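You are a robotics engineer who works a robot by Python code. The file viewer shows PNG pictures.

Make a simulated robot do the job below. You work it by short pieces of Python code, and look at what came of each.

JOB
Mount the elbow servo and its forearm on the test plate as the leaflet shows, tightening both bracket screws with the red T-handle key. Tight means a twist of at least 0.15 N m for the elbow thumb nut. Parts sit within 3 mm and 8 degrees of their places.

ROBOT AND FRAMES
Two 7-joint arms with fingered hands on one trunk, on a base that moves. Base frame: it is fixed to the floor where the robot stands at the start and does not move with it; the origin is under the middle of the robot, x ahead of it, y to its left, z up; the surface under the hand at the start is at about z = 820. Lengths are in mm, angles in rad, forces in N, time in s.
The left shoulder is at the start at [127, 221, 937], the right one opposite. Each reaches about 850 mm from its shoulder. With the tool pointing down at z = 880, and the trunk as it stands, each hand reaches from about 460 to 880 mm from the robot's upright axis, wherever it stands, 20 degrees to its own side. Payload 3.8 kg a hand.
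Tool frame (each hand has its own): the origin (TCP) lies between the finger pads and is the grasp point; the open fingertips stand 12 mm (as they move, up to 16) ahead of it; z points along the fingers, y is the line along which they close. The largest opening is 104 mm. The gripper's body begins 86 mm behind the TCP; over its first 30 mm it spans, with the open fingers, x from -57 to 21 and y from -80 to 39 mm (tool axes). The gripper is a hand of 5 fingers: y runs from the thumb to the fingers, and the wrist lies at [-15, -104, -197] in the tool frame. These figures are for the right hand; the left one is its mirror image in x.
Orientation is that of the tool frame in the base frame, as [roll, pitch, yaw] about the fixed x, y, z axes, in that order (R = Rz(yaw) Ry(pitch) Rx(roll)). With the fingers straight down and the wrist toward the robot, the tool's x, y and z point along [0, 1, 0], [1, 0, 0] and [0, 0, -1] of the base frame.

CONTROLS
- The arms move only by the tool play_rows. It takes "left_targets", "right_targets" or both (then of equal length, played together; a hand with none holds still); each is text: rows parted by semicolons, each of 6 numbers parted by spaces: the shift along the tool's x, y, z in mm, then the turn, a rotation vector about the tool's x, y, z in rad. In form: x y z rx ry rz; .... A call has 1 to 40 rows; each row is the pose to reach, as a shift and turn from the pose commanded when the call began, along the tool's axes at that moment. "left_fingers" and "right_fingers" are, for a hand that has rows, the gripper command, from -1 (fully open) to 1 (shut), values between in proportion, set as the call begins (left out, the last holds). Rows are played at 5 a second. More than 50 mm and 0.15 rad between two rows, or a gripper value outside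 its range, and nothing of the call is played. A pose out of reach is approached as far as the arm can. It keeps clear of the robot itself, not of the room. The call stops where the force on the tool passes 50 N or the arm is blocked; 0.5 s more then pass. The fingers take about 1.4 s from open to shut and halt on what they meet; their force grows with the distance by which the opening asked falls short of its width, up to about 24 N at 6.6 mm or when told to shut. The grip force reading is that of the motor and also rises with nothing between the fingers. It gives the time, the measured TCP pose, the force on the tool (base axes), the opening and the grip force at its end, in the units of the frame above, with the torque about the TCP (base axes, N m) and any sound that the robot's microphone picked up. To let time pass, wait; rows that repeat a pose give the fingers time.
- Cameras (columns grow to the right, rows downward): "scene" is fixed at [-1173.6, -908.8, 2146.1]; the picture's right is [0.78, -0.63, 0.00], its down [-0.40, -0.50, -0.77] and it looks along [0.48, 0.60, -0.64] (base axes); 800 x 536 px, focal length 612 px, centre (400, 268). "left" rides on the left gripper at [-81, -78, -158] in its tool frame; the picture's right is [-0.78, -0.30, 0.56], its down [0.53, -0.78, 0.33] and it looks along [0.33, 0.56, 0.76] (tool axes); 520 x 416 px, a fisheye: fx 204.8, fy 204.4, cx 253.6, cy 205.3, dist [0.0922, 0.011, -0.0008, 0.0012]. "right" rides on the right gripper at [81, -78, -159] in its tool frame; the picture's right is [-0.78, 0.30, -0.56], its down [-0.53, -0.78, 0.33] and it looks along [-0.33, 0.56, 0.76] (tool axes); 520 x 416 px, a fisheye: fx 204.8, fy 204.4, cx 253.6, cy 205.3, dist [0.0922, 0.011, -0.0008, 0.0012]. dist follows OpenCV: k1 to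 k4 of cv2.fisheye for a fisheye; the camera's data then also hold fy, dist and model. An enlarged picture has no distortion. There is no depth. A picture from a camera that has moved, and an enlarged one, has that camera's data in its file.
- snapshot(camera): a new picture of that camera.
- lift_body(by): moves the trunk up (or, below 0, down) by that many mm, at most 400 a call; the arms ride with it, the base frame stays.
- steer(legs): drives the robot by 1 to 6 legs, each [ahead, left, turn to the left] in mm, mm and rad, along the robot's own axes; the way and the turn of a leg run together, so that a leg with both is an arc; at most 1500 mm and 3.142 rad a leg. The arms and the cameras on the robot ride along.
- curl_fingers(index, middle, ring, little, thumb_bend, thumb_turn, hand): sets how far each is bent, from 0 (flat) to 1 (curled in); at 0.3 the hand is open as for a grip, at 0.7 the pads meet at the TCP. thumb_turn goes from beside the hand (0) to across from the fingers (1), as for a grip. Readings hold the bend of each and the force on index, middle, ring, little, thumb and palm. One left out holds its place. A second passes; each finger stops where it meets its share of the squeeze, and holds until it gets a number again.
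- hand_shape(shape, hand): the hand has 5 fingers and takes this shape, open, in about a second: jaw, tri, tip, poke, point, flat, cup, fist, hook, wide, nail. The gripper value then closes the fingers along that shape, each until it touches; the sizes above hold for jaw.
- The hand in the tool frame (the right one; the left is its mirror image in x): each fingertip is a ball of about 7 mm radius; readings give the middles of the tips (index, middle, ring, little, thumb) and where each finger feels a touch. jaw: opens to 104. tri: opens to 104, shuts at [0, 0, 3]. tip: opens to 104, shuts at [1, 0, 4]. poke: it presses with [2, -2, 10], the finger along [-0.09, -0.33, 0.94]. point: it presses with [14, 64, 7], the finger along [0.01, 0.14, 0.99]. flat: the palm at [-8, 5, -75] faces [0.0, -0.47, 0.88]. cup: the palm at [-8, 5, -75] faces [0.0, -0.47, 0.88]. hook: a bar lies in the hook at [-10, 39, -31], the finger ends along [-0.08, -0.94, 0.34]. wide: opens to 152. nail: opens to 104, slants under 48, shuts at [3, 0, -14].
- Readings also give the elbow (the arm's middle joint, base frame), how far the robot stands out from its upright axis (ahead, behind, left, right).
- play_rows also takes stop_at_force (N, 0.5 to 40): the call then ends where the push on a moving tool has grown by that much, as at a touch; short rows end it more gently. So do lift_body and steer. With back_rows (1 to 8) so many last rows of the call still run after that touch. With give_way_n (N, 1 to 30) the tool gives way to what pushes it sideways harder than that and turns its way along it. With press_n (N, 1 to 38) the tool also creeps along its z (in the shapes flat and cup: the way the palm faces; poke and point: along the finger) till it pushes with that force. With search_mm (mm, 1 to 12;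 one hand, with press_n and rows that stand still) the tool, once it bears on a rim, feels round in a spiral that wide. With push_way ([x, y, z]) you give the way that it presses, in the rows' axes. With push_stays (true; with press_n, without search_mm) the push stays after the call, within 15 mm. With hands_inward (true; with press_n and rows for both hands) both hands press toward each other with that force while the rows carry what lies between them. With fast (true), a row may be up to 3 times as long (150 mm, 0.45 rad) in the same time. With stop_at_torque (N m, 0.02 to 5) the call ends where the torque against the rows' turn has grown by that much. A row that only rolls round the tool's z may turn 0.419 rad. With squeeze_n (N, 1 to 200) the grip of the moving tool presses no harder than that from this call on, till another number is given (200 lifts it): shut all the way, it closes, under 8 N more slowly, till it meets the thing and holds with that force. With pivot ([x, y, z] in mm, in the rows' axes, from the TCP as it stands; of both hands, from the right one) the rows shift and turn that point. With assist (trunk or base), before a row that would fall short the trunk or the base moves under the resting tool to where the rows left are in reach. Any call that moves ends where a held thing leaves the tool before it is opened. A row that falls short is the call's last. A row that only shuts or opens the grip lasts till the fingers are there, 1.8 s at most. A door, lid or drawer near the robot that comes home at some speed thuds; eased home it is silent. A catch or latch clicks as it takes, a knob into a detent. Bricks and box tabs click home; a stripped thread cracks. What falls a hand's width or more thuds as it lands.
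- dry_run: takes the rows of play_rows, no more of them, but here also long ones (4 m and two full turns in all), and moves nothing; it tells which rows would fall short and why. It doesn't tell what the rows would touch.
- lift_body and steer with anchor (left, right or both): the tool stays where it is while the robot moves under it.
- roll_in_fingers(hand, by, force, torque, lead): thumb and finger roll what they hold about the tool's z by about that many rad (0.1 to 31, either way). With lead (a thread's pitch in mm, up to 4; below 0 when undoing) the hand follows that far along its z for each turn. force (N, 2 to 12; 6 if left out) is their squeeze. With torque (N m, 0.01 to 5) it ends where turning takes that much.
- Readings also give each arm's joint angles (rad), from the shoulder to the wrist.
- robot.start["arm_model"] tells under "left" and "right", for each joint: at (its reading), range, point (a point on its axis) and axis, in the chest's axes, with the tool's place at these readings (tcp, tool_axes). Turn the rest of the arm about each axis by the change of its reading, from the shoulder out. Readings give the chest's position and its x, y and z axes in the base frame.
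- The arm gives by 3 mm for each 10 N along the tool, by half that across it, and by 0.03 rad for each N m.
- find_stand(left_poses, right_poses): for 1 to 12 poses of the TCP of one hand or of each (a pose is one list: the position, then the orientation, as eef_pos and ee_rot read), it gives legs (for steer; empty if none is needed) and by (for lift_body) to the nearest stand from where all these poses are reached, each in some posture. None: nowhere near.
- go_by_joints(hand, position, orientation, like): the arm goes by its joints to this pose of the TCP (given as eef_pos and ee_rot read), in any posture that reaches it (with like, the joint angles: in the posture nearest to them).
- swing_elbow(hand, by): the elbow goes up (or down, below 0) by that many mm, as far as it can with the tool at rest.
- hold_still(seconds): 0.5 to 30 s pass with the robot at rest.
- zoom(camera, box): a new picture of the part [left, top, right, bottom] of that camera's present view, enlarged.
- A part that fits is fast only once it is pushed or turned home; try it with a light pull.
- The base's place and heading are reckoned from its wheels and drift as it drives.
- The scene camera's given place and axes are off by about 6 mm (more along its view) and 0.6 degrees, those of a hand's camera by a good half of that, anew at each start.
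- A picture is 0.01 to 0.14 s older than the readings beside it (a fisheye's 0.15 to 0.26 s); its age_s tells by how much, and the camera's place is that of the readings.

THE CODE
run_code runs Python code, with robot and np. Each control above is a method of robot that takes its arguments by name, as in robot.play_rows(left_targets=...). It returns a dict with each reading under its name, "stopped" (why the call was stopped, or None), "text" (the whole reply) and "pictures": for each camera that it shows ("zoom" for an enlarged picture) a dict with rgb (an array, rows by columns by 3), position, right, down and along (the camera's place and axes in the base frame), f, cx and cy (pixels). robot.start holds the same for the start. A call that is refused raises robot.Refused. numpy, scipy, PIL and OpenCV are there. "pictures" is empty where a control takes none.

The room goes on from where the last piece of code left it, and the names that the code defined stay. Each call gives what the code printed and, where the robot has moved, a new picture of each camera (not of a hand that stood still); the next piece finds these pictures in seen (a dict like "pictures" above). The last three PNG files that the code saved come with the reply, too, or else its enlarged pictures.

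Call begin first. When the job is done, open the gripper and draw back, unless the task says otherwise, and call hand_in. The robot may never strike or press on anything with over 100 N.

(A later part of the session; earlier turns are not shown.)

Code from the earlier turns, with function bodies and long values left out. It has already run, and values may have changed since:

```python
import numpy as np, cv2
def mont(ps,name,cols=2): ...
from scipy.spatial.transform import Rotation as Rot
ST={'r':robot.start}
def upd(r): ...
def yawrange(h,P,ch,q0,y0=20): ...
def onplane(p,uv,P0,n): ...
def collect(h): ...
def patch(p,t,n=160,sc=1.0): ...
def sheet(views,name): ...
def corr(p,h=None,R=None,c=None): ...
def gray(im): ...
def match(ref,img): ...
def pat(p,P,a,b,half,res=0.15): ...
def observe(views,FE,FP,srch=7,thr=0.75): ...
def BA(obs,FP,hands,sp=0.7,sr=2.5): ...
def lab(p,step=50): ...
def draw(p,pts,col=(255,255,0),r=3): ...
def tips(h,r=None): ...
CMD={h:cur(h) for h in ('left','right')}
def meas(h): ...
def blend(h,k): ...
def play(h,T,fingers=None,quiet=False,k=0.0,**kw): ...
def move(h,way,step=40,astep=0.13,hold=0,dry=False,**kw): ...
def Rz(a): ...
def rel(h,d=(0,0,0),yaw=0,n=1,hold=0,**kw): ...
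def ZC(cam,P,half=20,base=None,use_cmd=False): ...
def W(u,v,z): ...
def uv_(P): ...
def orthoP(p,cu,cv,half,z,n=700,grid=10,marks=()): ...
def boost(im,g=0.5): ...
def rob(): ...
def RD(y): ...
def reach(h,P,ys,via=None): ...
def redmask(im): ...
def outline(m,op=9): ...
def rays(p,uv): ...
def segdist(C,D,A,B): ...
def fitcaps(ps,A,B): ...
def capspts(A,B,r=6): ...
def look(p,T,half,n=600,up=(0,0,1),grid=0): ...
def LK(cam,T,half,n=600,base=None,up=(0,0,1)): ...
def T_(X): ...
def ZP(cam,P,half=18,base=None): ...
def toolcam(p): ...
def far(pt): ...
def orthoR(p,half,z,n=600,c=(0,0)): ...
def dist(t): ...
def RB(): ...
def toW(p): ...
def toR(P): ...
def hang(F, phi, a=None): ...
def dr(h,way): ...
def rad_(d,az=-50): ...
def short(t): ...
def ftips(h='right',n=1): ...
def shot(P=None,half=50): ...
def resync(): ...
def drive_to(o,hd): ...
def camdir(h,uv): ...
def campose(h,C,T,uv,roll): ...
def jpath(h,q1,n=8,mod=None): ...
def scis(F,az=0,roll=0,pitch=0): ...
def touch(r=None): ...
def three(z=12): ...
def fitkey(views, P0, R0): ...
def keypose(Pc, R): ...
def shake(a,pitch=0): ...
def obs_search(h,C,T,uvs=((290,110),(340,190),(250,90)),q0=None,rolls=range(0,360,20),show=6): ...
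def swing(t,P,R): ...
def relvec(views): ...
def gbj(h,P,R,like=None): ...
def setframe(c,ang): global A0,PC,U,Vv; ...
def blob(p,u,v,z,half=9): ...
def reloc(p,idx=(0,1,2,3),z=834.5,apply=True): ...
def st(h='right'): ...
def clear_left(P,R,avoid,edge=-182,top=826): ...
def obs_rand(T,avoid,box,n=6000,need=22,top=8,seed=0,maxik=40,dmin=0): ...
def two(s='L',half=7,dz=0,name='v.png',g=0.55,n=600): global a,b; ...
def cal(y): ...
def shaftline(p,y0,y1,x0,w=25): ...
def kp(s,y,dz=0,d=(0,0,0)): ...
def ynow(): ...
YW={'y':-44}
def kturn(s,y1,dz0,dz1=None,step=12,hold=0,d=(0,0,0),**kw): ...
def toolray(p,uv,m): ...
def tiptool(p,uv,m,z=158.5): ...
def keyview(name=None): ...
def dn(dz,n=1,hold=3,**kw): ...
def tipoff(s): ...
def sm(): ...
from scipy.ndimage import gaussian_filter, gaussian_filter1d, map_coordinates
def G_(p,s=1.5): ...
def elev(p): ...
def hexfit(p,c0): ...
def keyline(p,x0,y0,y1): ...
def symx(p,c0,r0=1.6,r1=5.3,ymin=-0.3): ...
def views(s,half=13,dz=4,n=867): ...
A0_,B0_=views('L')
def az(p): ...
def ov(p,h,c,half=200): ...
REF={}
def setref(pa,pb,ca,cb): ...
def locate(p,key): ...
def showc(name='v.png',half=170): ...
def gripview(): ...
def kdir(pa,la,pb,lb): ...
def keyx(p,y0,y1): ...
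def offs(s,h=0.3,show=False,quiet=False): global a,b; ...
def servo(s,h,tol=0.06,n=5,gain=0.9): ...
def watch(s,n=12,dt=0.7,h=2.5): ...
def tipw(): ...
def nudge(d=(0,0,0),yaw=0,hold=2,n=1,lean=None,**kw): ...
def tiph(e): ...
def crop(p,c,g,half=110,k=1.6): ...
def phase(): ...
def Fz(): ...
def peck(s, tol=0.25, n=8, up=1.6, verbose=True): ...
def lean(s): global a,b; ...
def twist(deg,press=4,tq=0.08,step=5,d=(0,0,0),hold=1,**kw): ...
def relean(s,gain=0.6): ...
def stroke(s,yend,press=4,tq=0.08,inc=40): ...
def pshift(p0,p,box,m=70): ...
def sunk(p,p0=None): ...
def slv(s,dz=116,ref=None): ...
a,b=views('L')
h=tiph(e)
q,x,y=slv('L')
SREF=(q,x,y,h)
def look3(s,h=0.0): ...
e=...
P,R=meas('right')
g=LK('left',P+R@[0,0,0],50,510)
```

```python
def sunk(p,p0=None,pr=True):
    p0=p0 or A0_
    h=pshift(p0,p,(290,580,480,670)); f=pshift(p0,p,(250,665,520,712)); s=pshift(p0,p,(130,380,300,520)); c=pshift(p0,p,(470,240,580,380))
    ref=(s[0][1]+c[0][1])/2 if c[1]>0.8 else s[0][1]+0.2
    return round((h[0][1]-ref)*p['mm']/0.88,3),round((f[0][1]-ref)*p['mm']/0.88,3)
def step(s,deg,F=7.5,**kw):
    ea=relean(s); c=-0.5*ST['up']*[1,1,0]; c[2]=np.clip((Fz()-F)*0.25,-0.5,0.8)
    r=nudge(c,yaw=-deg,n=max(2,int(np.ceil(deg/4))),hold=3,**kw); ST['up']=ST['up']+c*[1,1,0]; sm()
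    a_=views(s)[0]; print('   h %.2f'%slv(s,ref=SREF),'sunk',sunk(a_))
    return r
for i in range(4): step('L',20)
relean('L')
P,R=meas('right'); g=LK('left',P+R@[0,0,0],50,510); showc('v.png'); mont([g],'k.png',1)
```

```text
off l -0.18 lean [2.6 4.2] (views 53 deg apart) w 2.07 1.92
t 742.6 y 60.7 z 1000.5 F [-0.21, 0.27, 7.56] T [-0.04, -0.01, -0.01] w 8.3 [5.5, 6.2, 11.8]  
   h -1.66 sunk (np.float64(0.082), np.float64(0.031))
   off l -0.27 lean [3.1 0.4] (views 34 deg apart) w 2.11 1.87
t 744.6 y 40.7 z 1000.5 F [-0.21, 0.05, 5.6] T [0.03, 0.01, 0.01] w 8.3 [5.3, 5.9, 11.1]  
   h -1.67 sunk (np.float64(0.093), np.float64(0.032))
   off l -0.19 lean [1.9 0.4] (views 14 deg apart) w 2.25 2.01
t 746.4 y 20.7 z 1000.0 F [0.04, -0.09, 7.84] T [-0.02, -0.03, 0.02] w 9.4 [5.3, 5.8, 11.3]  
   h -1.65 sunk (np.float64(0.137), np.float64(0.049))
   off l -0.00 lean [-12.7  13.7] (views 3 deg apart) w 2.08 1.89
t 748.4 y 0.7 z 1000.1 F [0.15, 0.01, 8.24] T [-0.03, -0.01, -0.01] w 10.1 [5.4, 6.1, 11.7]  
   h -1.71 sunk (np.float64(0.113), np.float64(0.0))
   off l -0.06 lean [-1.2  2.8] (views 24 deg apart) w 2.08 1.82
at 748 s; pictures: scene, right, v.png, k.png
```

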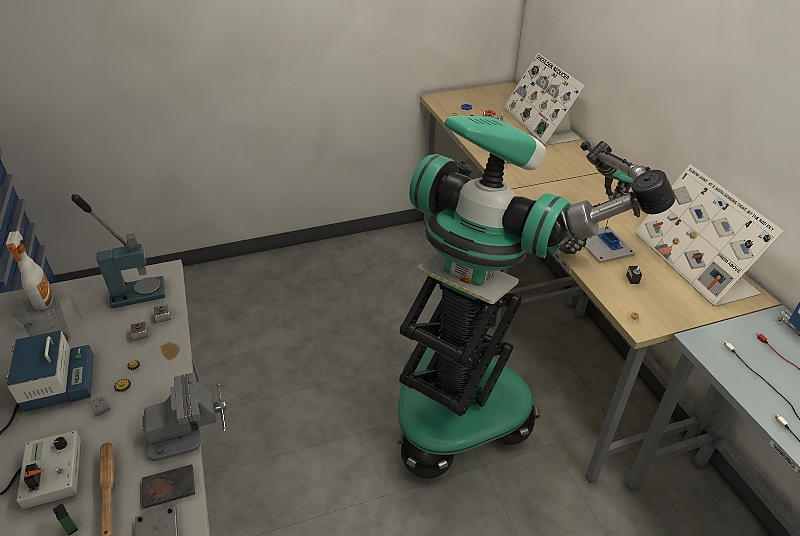

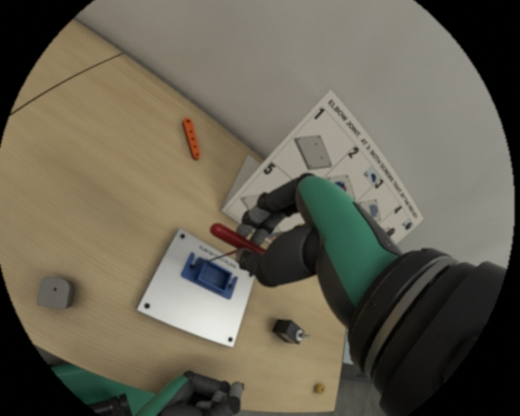

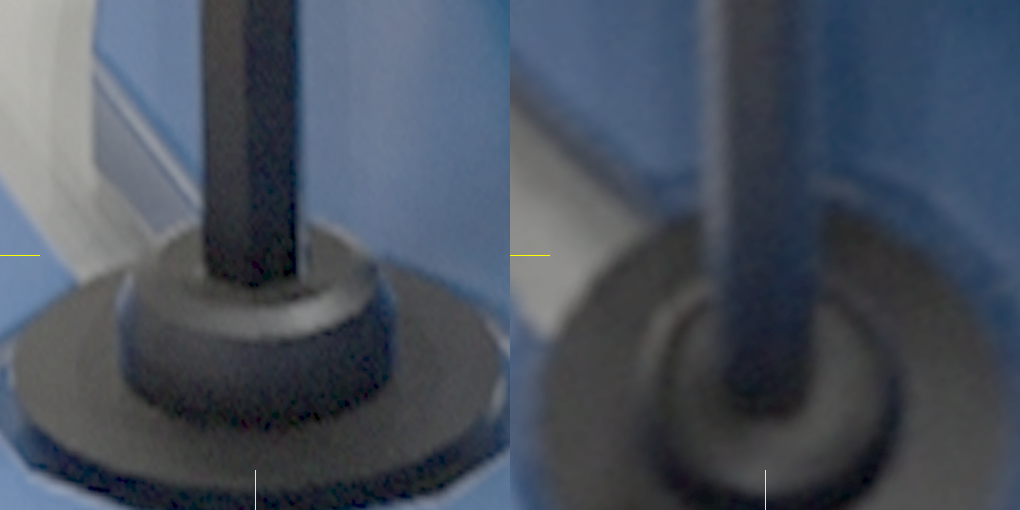

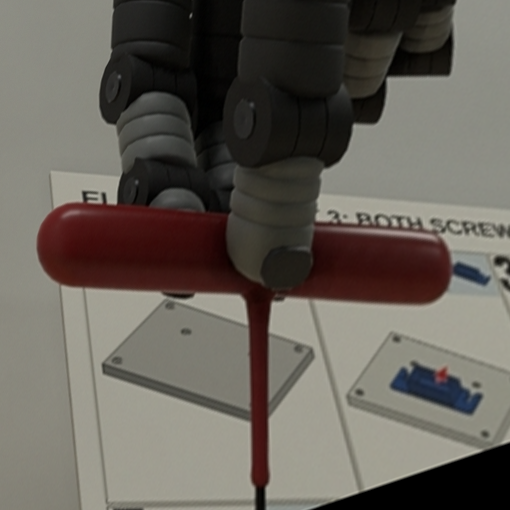

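```python
def sunk(p,p0=None):
    p0=p0 or A0_
    h=pshift(p0,p,(300,580,470,668)); s=pshift(p0,p,(130,380,300,520)); c=pshift(p0,p,(470,240,580,380))
    ref=(s[0][1]+c[0][1])/2 if c[1]>0.8 else s[0][1]+0.2
    return float(round((h[0][1]-ref)*p['mm']/0.88,3))
def allow(): return [l for l in ST['r']['text'].split('\n') if 'allow' in l]
for dg in (25,25,20):
    r=step('L',dg,stop_at_torque=0.12)
    if r.get('stopped'): break
print(allow()); relean('L'); showc('v.png')
```

```text
off l -0.05 lean [1.1 0.7] (views 24 deg apart) w 2.08 1.86
t 750.5 y -24.3 z 1000.3 F [-0.32, -0.09, 7.15] T [0.03, 0.04, 0.01] w 10.2 [5.4, 6.0, 11.5]  
   h -1.79 sunk 0.186
   off l 0.18 lean [0.  0.9] (views 48 deg apart) w 2.25 1.84
t 752.6 y -49.3 z 1000.2 F [0.7, 0.21, 8.55] T [0.0, 0.06, 0.05] w 9.9 [5.4, 6.4, 12.2]  
   h -1.66 sunk 0.206
   off l 0.18 lean [ 1.9 -0.2] (views 74 deg apart) w 2.00 1.90
t 754.3 y -69.3 z 1000.4 F [0.1, -0.09, 6.93] T [-0.01, 0.02, 0.05] w 9.9 [5.4, 6.2, 11.8]  
   h -1.87 sunk 0.23
["right joints allow a turn about the tool's z of: [0.175, -4.712]"]
   off l 0.10 lean [-0.2 -1.3] (views 85 deg apart) w 2.20 1.82
at 754 s; pictures: scene, right, v.png
```

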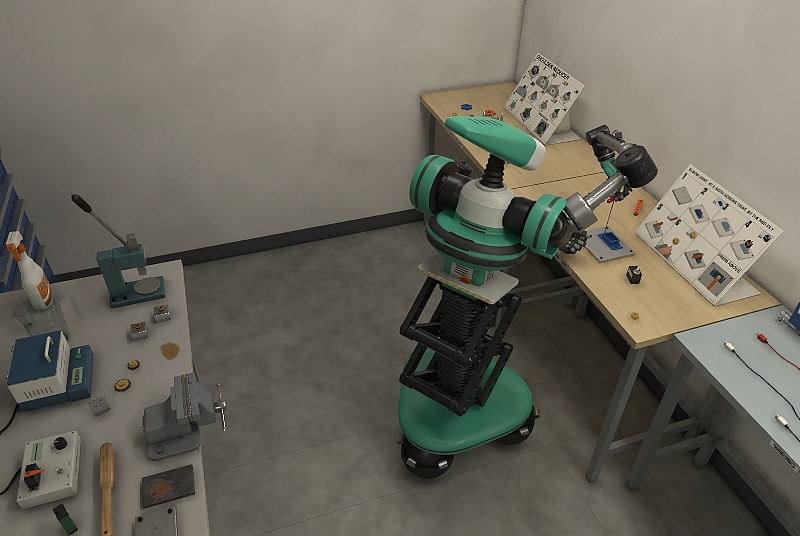

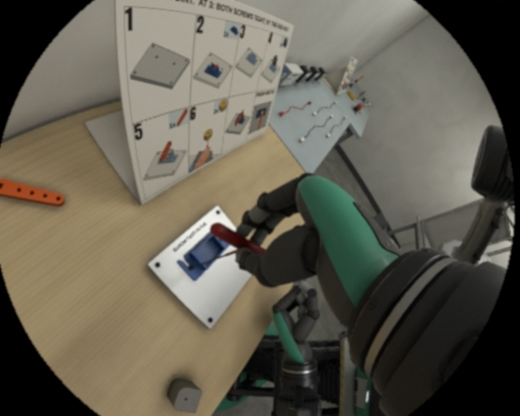

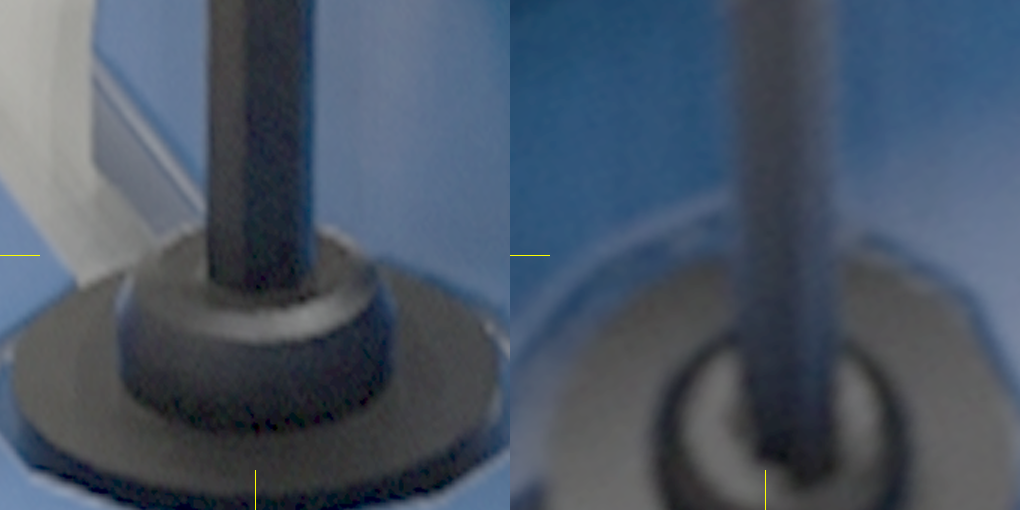

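```python
P2,R2=CMD['right']; R1=Rz(190)@R2; P1=np.array([518.78,0.03,1003]); u1=np.array([-0.2,2.2,155]); u2=ST['up']
M=(R1-R2)[:2]; k=np.linalg.solve(M[:,:2],(P2-u2-P1+u1)[:2]-M[:,2]*3.5); print('KOFF',k,R2[:,2]); KOFF=np.r_[k,0]
print('axis',tipw())
nudge([0,0,2.5],n=2,hold=3,squeeze_n=9); sm()
nudge([0,0,2.0],n=2,hold=4); sm(); print(slv('L',ref=SREF))
nudge([0,0,4.5],n=2,hold=4); sm(); print(slv('L',ref=SREF)); up,ang,ea=lean('L'); ST['up']=up
hl=hexfit(a,ST['c'][0]+[0,7]); PH=(az(a)+hl[1])%60; print('phase',PH,hl[0],ST['c'][0],hl[2],'sunk',sunk(a))
P,R=meas('right'); g=LK('left',P+R@[0,0,0],50,510); showc('v.png'); mont([g],'k.png',1)
```

```text
KOFF [-3.06 -1.59] [-0.02 -0.05 -1.  ]
axis [522.27  -3.1  841.92]
t 755.4 y -69.3 z 1002.9 F [-0.15, -0.17, 4.69] T [0.04, 0.0, 0.01] w 7.3 [4.2, 4.1, 8.4]  
t 756.7 y -69.3 z 1004.9 F [-0.4, 0.02, -0.07] T [0.02, -0.02, 0.0] w 7.4 [3.8, 3.1, 7.0]  
-1.5333113921251065
t 758.0 y -69.3 z 1009.4 F [0.25, -0.06, -0.37] T [0.02, 0.04, -0.03] w 7.3 [3.6, 3.5, 6.8]  
2.248970613178789
   off l 0.98 lean [0.1 0.5] (views 84 deg apart) w 2.21 1.91
phase 6.678746396681433 [389.36 554.71] [389.33 548.55] 1.0529219934027765 sunk 0.255
at 758 s; pictures: scene, right, v.png, k.png
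```

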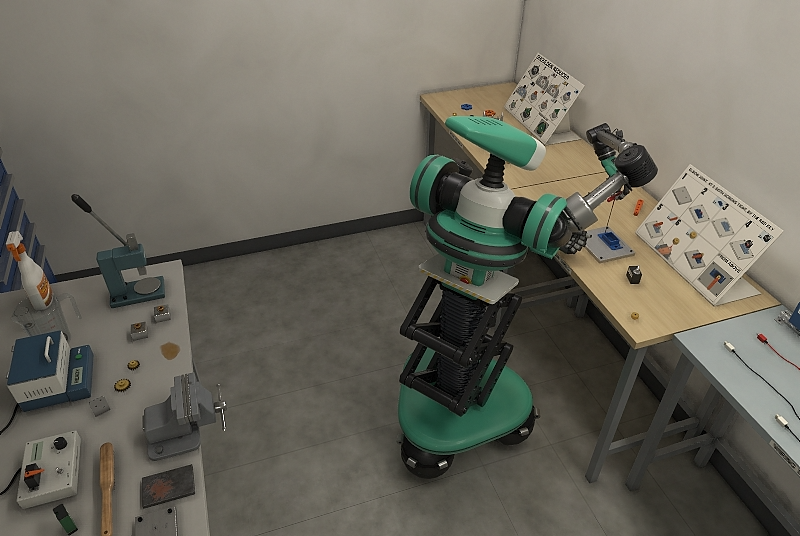

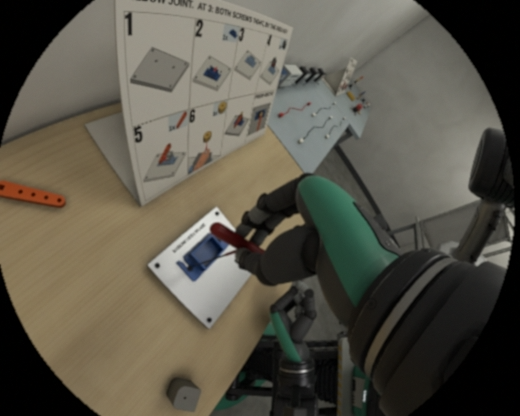

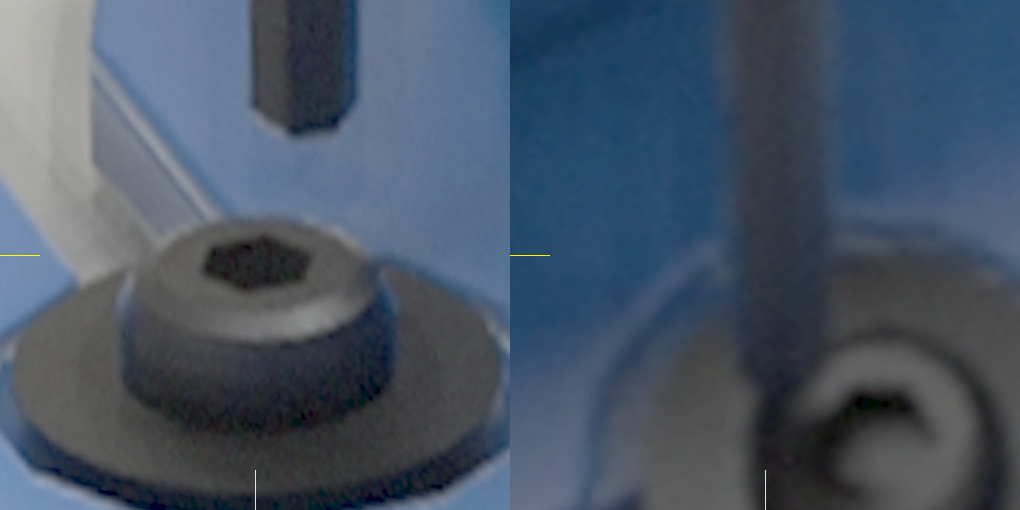

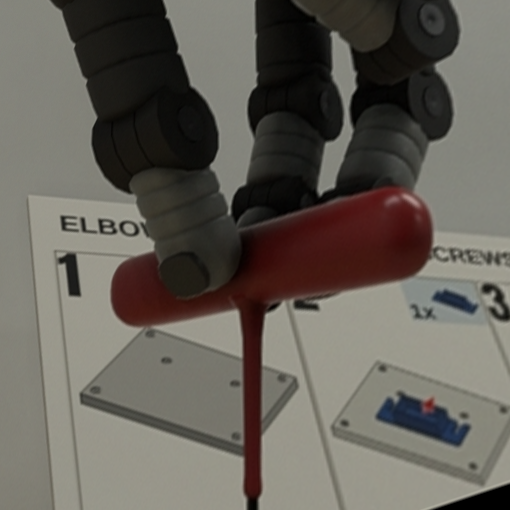

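```python
def flange(p):
    im=gaussian_filter(p['rgb'].astype(float),(3,3,0)); mm=p['mm']
    m=(((im[...,2]-im[...,0])/(im[...,2]+im[...,0]+10)<0.16)&(im[...,1]<75)).astype(np.float32); s=np.sin(elev(p))
    r=int(6.5/mm); yy,xx=np.mgrid[-r:r+1,-r:r+1]; rr=np.hypot(xx,yy/s)*mm; K=(rr<4.9).astype(np.float32)-((rr>5.2)&(rr<6.5))
    S=cv2.filter2D(m,-1,K.astype(np.float32),borderType=cv2.BORDER_CONSTANT); j,i=np.unravel_index(np.argmax(S),S.shape)
    return np.array([i,j-2.6*np.cos(elev(p))/mm])
def autoref(s):
    global a,b
    a,b=views(s); ca,cb=flange(a),flange(b); print(ca,cb); ph=setref(a,b,ca,cb); ST['c']=(REF['a'][1],REF['b'][1]); return ph
def back(y1,lift=12):
    nudge([0,0,lift],n=2,hold=0)
    while abs(y1-YW['y'])>0.01:
        dy=np.clip(y1-YW['y'],-160,160); nudge(yaw=dy,n=int(np.ceil(abs(dy)/11)),hold=0 if abs(dy)>=160 else 4)
    sm()
back(180.1)
ph=autoref('L')
mont([cv2.resize(boost(p['rgb'],0.5),(520,520)) for p in (a,b)],'v.png')
```

```text
t 765.0 y 180.1 z 1021.4 F [-0.08, -0.7, -0.07] T [0.03, 0.0, -0.05] w 7.0 [3.3, 3.3, 6.7]  
[382.   561.91] [492.   634.28]
socket phase 8.6 5.7 apothem -16.25 -19.13 [383.13 562.94] [493.62 618.27] 493.1175870216984
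at 765 s; pictures: scene, right, v.png
```

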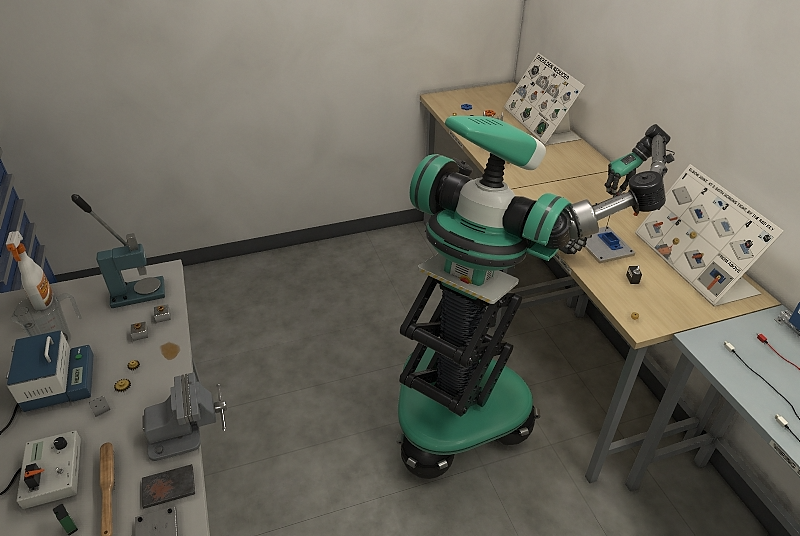

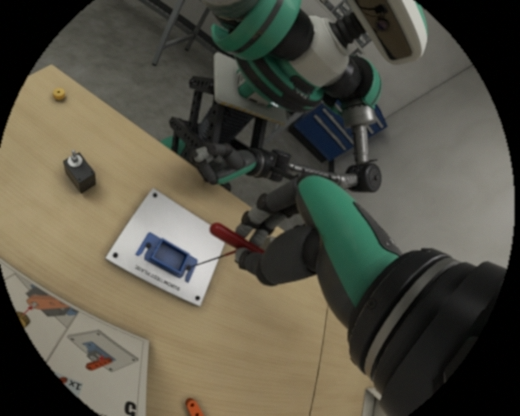

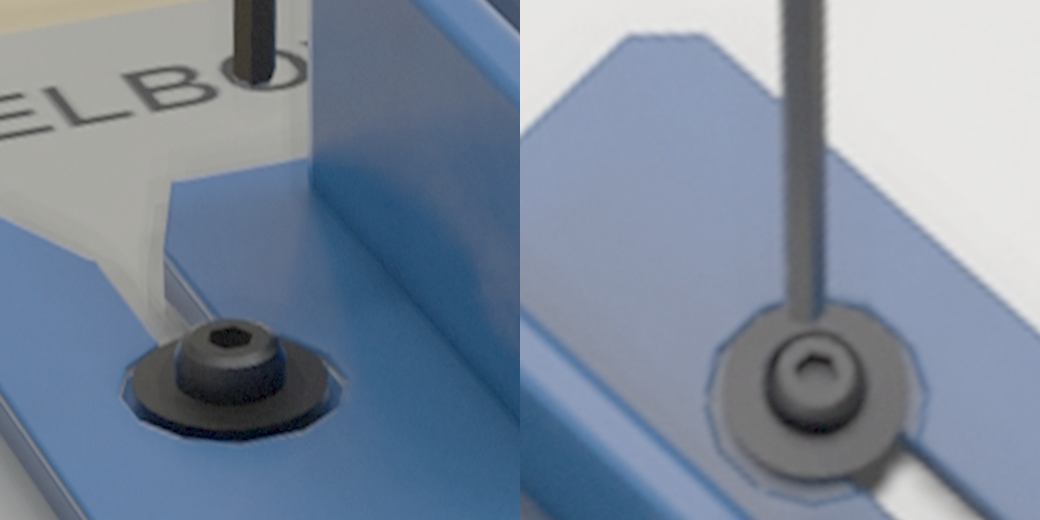

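```python
SUNK={'L':0.255,'R':0.0}
def insert(s,n=8):
    rim=0.23-SUNK[s]
    e,hh=look3(s,2.0)
    for i in range(n):
        for j in range(4):
            if np.linalg.norm(e)>8 or not -3<hh<12: print('lost'); return False
            if np.linalg.norm(e)<0.45 and hh-rim<1.5: break
            dz=-(hh-rim-1.0) if (np.linalg.norm(e)<2 or hh-rim>3) and abs(hh-rim-1.0)>0.5 else 0
            if np.linalg.norm(e)>2 and hh-rim>3: dz=-(hh-rim-2.5)
            nudge(-(0.75 if np.linalg.norm(e)<1.5 else 1.0)*e+[0,0,dz],hold=4); e,hh=look3(s,max(hh+dz,0.5))
        for j in range(6):
            nudge([0,0,-0.9],hold=3); e,hh=look3(s,0.0)
            if hh<rim-0.9: return True
            if Fz()>1.2: break
        if i==n-1: break
        nudge([0,0,2.2+0.3*max(Fz()-1.2,0)],hold=0); nudge(-0.6*e+[0,0,-0.3],hold=4); e,hh=look3(s,0.8)
    return False
nudge([0,0,-9.5],n=2,hold=4)
ok=insert('L',5); print(ok); showc()
```

```text
t 766.3 z 1011.95 e [-0.72 -2.45] h 3.89 F -0.25 lean [-0.7 -0.9] w 7.0 6.6 
t 767.4 z 1010.53 e [ 0.2  -0.34] h 2.41 F -0.16 lean [-1.4  0.4] w 7.0 6.6 
t 768.5 z 1009.10 e [-0.14  0.17] h 0.92 F -0.08 lean [-1.2  0.1] w 7.0 6.6 
t 769.5 z 1008.20 e [-0.38  0.11] h 0.36 F 0.07 lean [-0.5  0.6] w 6.6 6.7 
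t 770.4 z 1007.30 e [-0.75  0.58] h -0.03 F 1.82 lean [-0.7  0.9] w 6.7 7.1 
t 772.1 z 1009.39 e [-1.32  0.44] h 1.46 F -0.08 lean [0.5 0.2] w 6.7 6.5 
t 773.2 z 1009.39 e [ 0.12 -0.36] h 1.53 F -0.36 lean [0.6 0.1] w 6.7 6.6 
t 774.3 z 1008.83 e [0.26 1.16] h 1.02 F -0.41 lean [0.2 0.1] w 6.7 6.5 
t 775.4 z 1008.83 e [-0.11 -0.14] h 1.28 F -0.53 lean [ 0.7 -0. ] w 6.7 6.5 
t 776.3 z 1007.93 e [ 0.13 -0.12] h 0.70 F -0.38 lean [0.2 0.4] w 6.7 6.5 
t 777.2 z 1007.03 e [ 0.46 -0.03] h 0.00 F 1.15 lean [0.2 0.5] w 6.7 7.3 
t 778.1 z 1006.13 e [ 0.46 -0.02] h -0.03 F 2.9 lean [-0.1  0.1] w 6.8 7.7 
t 779.9 z 1008.54 e [-1.35 -0.03] h 1.07 F -0.23 lean [1.8 0.2] w 6.9 7.0 
t 781.2 z 1008.54 e [ 1.46 -1.17] h 1.25 F -0.32 lean [-1.3  1.6] w 7.9 6.9 
t 782.3 z 1008.54 e [-0.01  0.34] h 1.27 F -0.29 lean [0.  1.2] w 7.5 6.5 
t 783.2 z 1007.64 e [0.69 0.18] h 0.25 F -0.25 lean [-0.   1.1] w 7.5 6.7 
t 784.1 z 1006.74 e [0.44 0.12] h 0.03 F 0.83 lean [-0.7  0.8] w 7.7 6.9 
t 785.0 z 1005.84 e [0.43 0.15] h -0.05 F 3.08 lean [-0.5  0.9] w 7.7 7.3 
t 786.8 z 1008.30 e [-4.56 -3.51] h 1.19 F -0.13 lean [4.1 4.6] w 8.5 6.9 
t 788.2 z 1008.30 e [-2.59  6.32] h 0.66 F -0.03 lean [ 4.9 -0.8] w 6.3 6.8 
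t 789.2 z 1008.30 e [2.73 1.21] h 0.22 F -0.25 lean [ 3.9 -3.6] w 6.1 6.8 
t 790.5 z 1008.30 e [ 0.47 -0.51] h 0.71 F -0.47 lean [ 3.5 -3.2] w 6.1 7.0 
t 791.6 z 1008.30 e [ 2.25 -2.17] h 1.06 F -0.08 lean [ 0.6 -1. ] w 7.3 7.1 
t 792.5 z 1007.40 e [ 2.32 -0.6 ] h 0.04 F 0.72 lean [ 0.7 -1.1] w 7.8 7.0 
t 793.4 z 1006.50 e [ 2.34 -0.58] h 0.05 F 1.14 lean [ 0.9 -1.4] w 7.9 7.2 
t 794.3 z 1005.60 e [ 2.33 -0.58] h 0.03 F 2.61 lean [ 1.  -1.3] w 8.1 7.5 
t 795.8 z 1007.93 e [ 2.93 -1.7 ] h 0.74 F -0.06 lean [-0.9 -0.7] w 8.1 6.5 
t 796.9 z 1007.93 e [ 0.16 -0.31] h -0.01 F 0.16 lean [-1.4  0.1] w 8.0 6.5 
t 797.8 z 1007.03 e [ 0.13 -0.25] h -0.00 F 1.17 lean [-0.8 -0.4] w 8.0 6.5 
t 798.7 z 1006.13 e [ 0.17 -0.28] h -0.02 F 2.76 lean [-0.9  0.1] w 8.0 7.1 
False
at 799 s; pictures: scene, right, v.png
```

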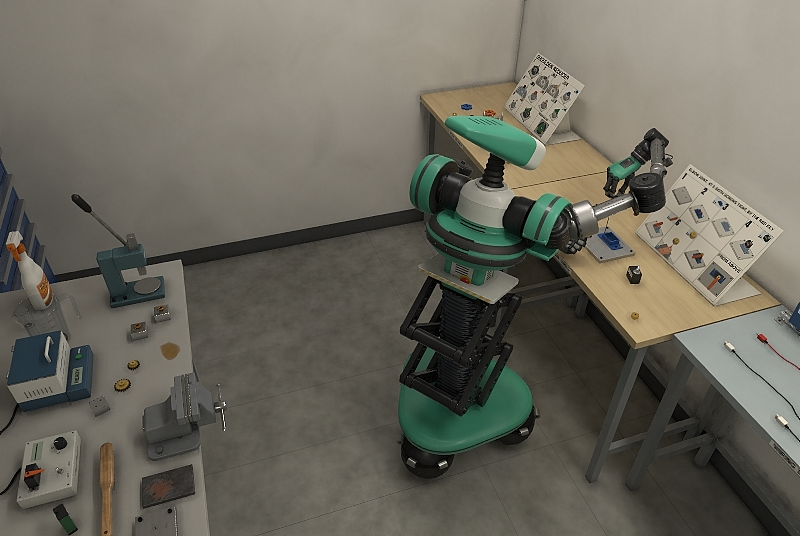

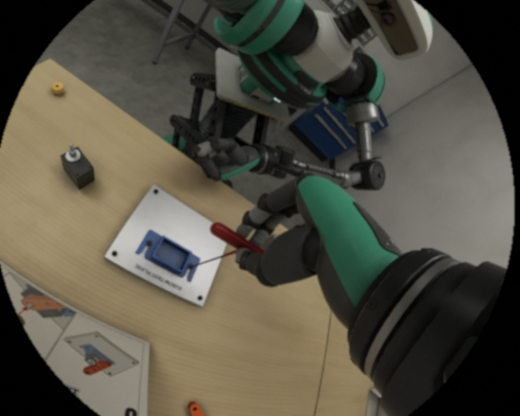

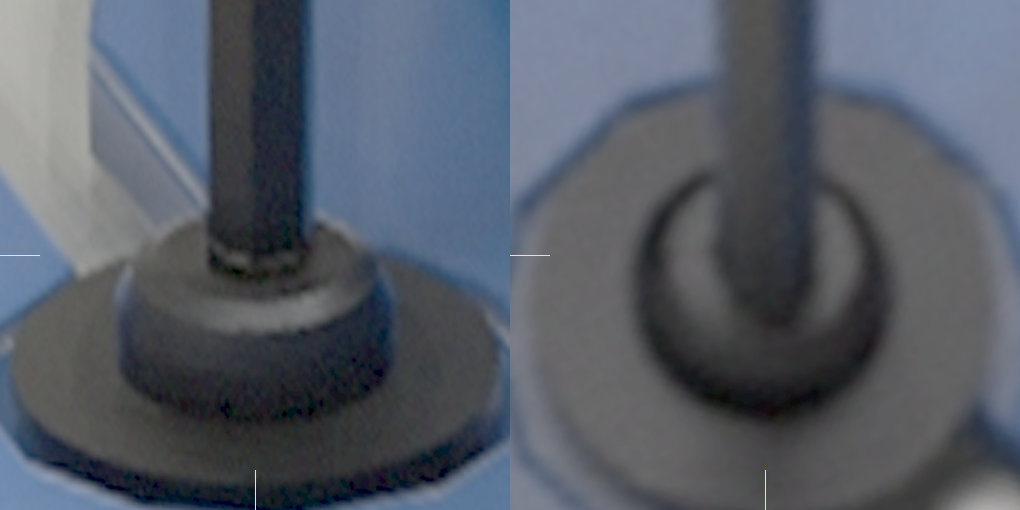

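```python
def look4(s,h=0.0):
    e=offs(s,h,quiet=True); hh=slv(s,ref=SREF); return e,hh
def insert(s,n=10):
    rim=0.23-SUNK[s]; e,hh=look4(s,1.0); log=[]
    for i in range(n):
        if hh<rim-0.9 and np.linalg.norm(e)<0.6: break
        if hh<rim+0.3:
            nudge([0,0,1.9+0.3*max(Fz()-1.0,0)+max(rim-hh,0)],hold=0); nudge(-0.6*e*min(1,1/np.linalg.norm(e))+[0,0,-0.3],hold=4); e,hh=look4(s,0.8)
        for j in range(5):
            m=np.linalg.norm(e)
            if m>9 or not -3<hh<12: print('lost',e,hh); return False
            if m<0.45 and hh-rim<1.6: break
            if hh-rim<0.1: nudge([0,0,1.0],hold=0); hh+=1.0
            dz=-(hh-rim-1.0) if (m<2 or hh-rim>3) and abs(hh-rim-1.0)>0.5 else 0
            if m>2 and hh-rim>3: dz=-(hh-rim-2.5)
            nudge(-(0.7 if m<1.5 else 0.9)*e+[0,0,dz],hold=4); e,hh=look4(s,max(hh+dz,0.5))
        else: 
            if np.linalg.norm(e)>1.0: continue
        e0=e
        for j in range(5):
            nudge([0,0,-0.8],hold=3); e,hh=look4(s,0.0)
            if hh<rim-0.9 or Fz()>1.0 or np.linalg.norm(e)>0.6: break
        print(i,'t',ST['r']['time_s'],'hover',e0[:2].round(2),'land',e[:2].round(2),'h %.2f'%hh,'z %.1f'%CMD['right'][0][2],'F',Fz(),'lean',ST['up'][:2].round(1),'w',ST['r']['right_grip_width'],ST['r']['right_finger forces'][4])
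    return hh<rim-0.9 and np.linalg.norm(e)<0.6
nudge(hold=4,squeeze_n=8.2)
ok=insert('L',8); print(ok); showc()
```

```text
0 t 809.6 hover [0.1  0.04] land [0.22 0.5 ] h 0.06 z 1006.4 F 2.19 lean [ 3.9 -0.8] w 7.3 7.2
1 t 814.4 hover [0.11 0.41] land [ 3.05 -1.56] h 0.91 z 1007.5 F -0.23 lean [-0.4 -1.4] w 7.3 7.0
2 t 817.3 hover [-0.13  0.14] land [-0.24 -0.04] h -1.24 z 1005.9 F -0.38 lean [-1.3 -0.7] w 7.4 7.0
True
at 817 s; pictures: scene, v.png
```

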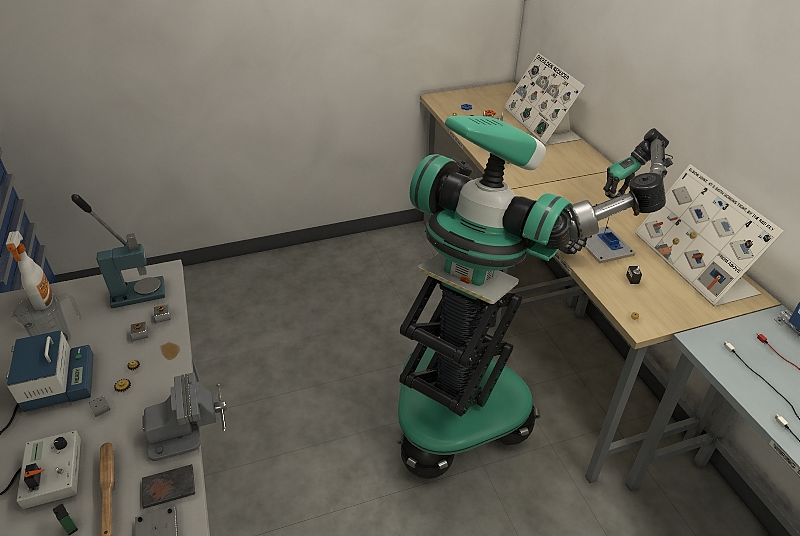

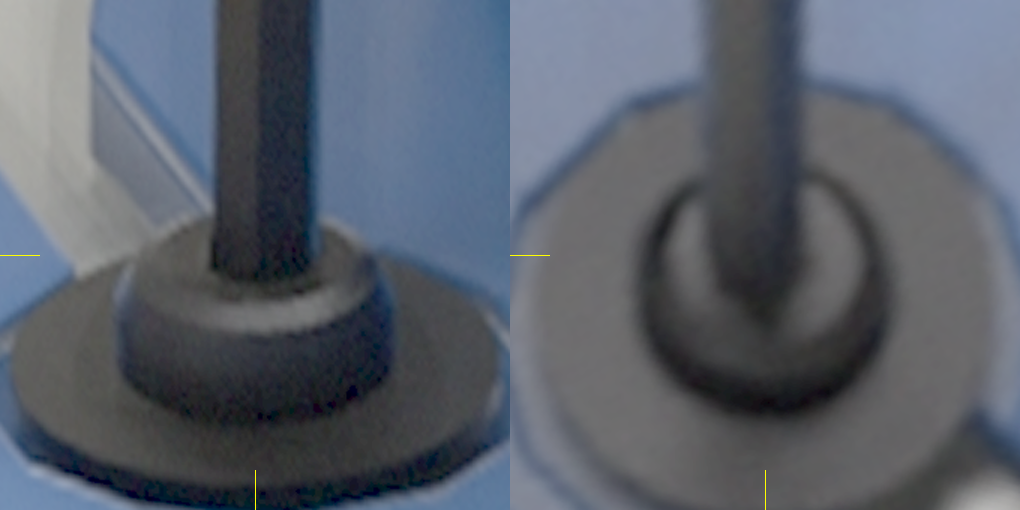

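```python
def seat(s,F=6.0,sq=12):
    nudge([0,0,-1.5],n=2,hold=2); nudge([0,0,-0.8],hold=3,squeeze_n=sq)
    for i in range(5):
        if Fz()>F: break
        nudge([0,0,-0.7],hold=3)
    sm(); print('   h %.2f'%slv(s,ref=SREF))
def lean(s,pr=False):
    global a,b
    a,b=views(s); ca=locate(a,'a')
    la=keyline(a,keyx(a,100,350),20,ca[1]-2.0/a['mm']); lb=keyline(b,keyx(b,100,300),20,400)
    ea=(np.polyval(la[0],ca[1])-ca[0])*a['mm']; ang=abs((az(a)-az(b)+90)%180-90)
    up=kdir(a,la,b,lb)*155; ST['c']=(ca,np.array([np.polyval(lb[0],593),593.]))
    if pr: print('   off l %.2f lean %s (views %d deg apart) w %.2f %.2f'%(ea,up[:2].round(1),ang,la[2],lb[2]))
    return up,ang,ea
S0={'L':A0_}
def step(s,deg,F=7.0,**kw):
    c=-0.5*ST['up']*[1,1,0]; c[2]=np.clip((Fz()-F)*0.25,-0.6,0.8); y0=YW['y']; R0=meas('right')[1]
    r=nudge(c,yaw=-deg,n=max(2,int(np.ceil(deg/4))),hold=3,**kw); ST['up']=ST['up']+c*[1,1,0]
    if r.get('stopped'): YW['y']=y0+np.degrees(Rot.from_matrix(meas('right')[1]@R0.T).as_rotvec()[2]); r2=upd(robot.hold_still(seconds=0.5))
    ea=relean(s); SUNK[s]=sunk(a,S0[s]); q=ST['r']; ff=q['right_finger forces']
    print('t',q['time_s'],'y %.0f'%YW['y'],'z %.1f'%CMD['right'][0][2],'F',Fz(),'Tz',q['right_wrist_torque'][2],'w',q['right_grip_width'],[ff[i] for i in (0,1,4)],'off %.2f'%ea,'lean',ST['up'][:2].round(1),'h %.2f'%slv(s,ref=SREF),'sunk',SUNK[s],r.get('heard') or '',r.get('stopped') or '')
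    return r,ea
def stroke(s,yend,inc=25,tq=0.1):
    relean(s)
    while YW['y']>yend+1:
        r,ea=step(s,min(inc,YW['y']-yend),stop_at_torque=tq); ff=ST['r']['right_finger forces']
        if r.get('stopped'): return 'stopped'
        if abs(ea)>0.45: return 'off'
        if abs(ff[1]-ff[0])>4 or ST['r']['right_wrist_torque'][2]>0.1: return 'torque'
    return 'end'
seat('L'); print(stroke('L',-70),allow()); showc()
```

```text
t 820.9 y 180.1 z 1002.2 F [0.1, -0.34, 6.76] T [-0.01, 0.03, 0.0] w 6.4 [5.6, 5.9, 11.4]  
   h -1.74
t 823.0 y 155 z 1002.2 F 5.79 Tz 0.0 w 6.4 [5.3, 6.0, 11.2] off 0.06 lean [0.1 1.9] h -1.81 sunk 0.256  
t 825.1 y 130 z 1001.9 F 5.48 Tz -0.02 w 6.4 [5.5, 5.9, 11.2] off -0.15 lean [1.9 0. ] h -1.73 sunk 0.272  
t 827.2 y 105 z 1001.5 F 5.8 Tz -0.03 w 6.3 [5.4, 5.9, 11.4] off -0.20 lean [1.6 0.3] h -1.86 sunk 0.31  
t 829.3 y 80 z 1001.2 F 5.63 Tz 0.01 w 6.5 [4.7, 6.6, 11.1] off -0.08 lean [ 2.2 -1.3] h -1.74 sunk 0.326  
t 831.4 y 55 z 1000.9 F 5.72 Tz 0.02 w 6.7 [5.7, 5.5, 11.2] off -0.10 lean [ 0.4 -2.7] h -1.84 sunk 0.359  
t 833.5 y 30 z 1000.5 F 6.6 Tz 0.01 w 6.6 [5.3, 6.3, 11.7] off 0.34 lean [0.4 0.2] h -1.95 sunk 0.387  
t 835.6 y 5 z 1000.4 F 7.43 Tz 0.04 w 6.6 [5.5, 6.4, 11.8] off 0.21 lean [-1.4 -1.9] h -1.98 sunk 0.43  
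t 837.7 y -20 z 1000.5 F 7.51 Tz 0.01 w 6.6 [5.1, 6.9, 11.7] off 0.24 lean [-1.7  1.4] h -2.10 sunk 0.464  
t 839.8 y -45 z 1000.7 F 8.11 Tz 0.01 w 6.6 [5.1, 6.9, 12.1] off 0.31 lean [-0.9  1. ] h -2.04 sunk 0.478  
t 841.9 y -70 z 1000.9 F 6.61 Tz -0.01 w 6.6 [4.9, 6.7, 11.8] off 0.21 lean [-1.   0.6] h -2.12 sunk 0.534  
end ["right joints allow a turn about the tool's z of: [0.175, -4.712]"]
at 842 s; pictures: scene, right, v.png
```

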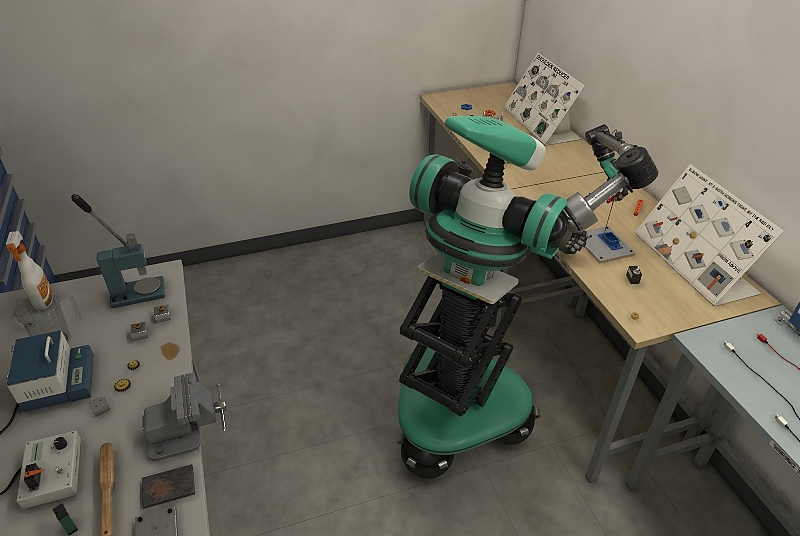

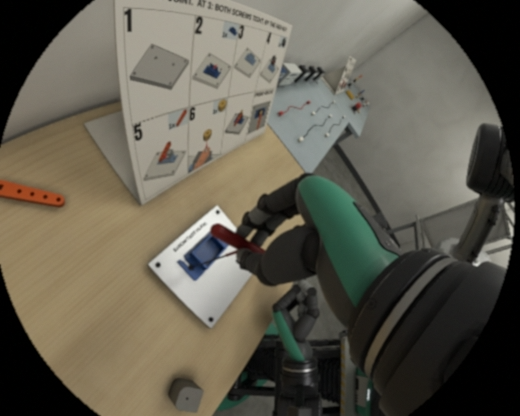

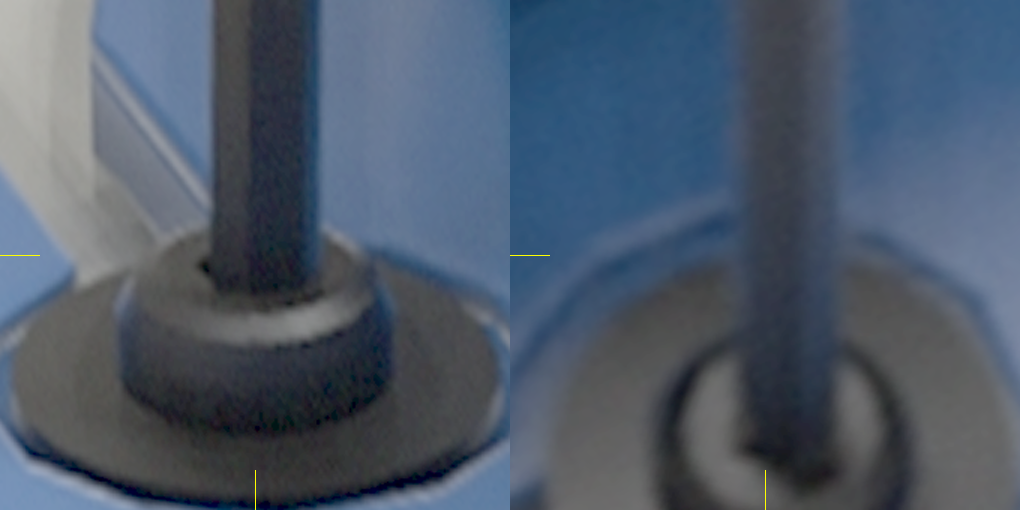

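```python
def out(s,sq=9):
    nudge([0,0,2.5],n=2,hold=3,squeeze_n=sq); nudge([0,0,2.0],n=2,hold=2); nudge([0,0,4.5],n=2,hold=4); sm()
    up,ang,ea=lean(s,True)
    if ang>25: ST['up']=up
    hl=hexfit(a,flange(a)); ph=(az(a)+hl[1])%60; SUNK[s]=sunk(a,S0[s]); print('phase %.1f'%ph,'apothem %.2f'%hl[2],'sunk',SUNK[s],'h %.2f'%slv(s,ref=SREF),'z %.1f'%CMD['right'][0][2]); return ph
ph=out('L')
back(69); 
P,R=meas('right'); g=LK('left',P+R@[0,0,0],32,600); g2=LK('left',P+R@[0,0,-20],70,600); mont([boost(g['rgb'],0.6),boost(g2['rgb'],0.6)],'k.png',2); st()
```

```text
t 845.2 y -69.9 z 1009.9 F [-0.1, 0.08, -0.03] T [0.01, -0.01, 0.0] w 7.1 [3.8, 3.9, 7.7]  
   off l 1.55 lean [-0.3  2.8] (views 84 deg apart) w 2.21 1.81
phase 39.6 apothem 1.07 sunk 0.531 h 2.32 z 1009.9
t 849.4 y 69.0 z 1021.9 F [-0.08, 0.24, -0.21] T [-0.01, 0.01, 0.01] w 7.1 [3.8, 3.9, 7.7]  
849.4 [-0.5, 0.5, -0.2] [-0.01, 0.01, 0.01] w 7.1 [3.8, 3.9, 0.0, 0.0, 7.7, 0.0] [[9.0, 9.1, 3.1], [-9.5, 10.4, 4.6], [-24.7, -4.9, -65.3], [-1.0, -12.2, 2.7]] ['right_touch: [[9.0, 4.1, 4.9], [-9.9, 4.4, 4.3], -, -, [-0.4, -7.1, 4.4]]']
at 849 s; pictures: scene, right, k.png
```

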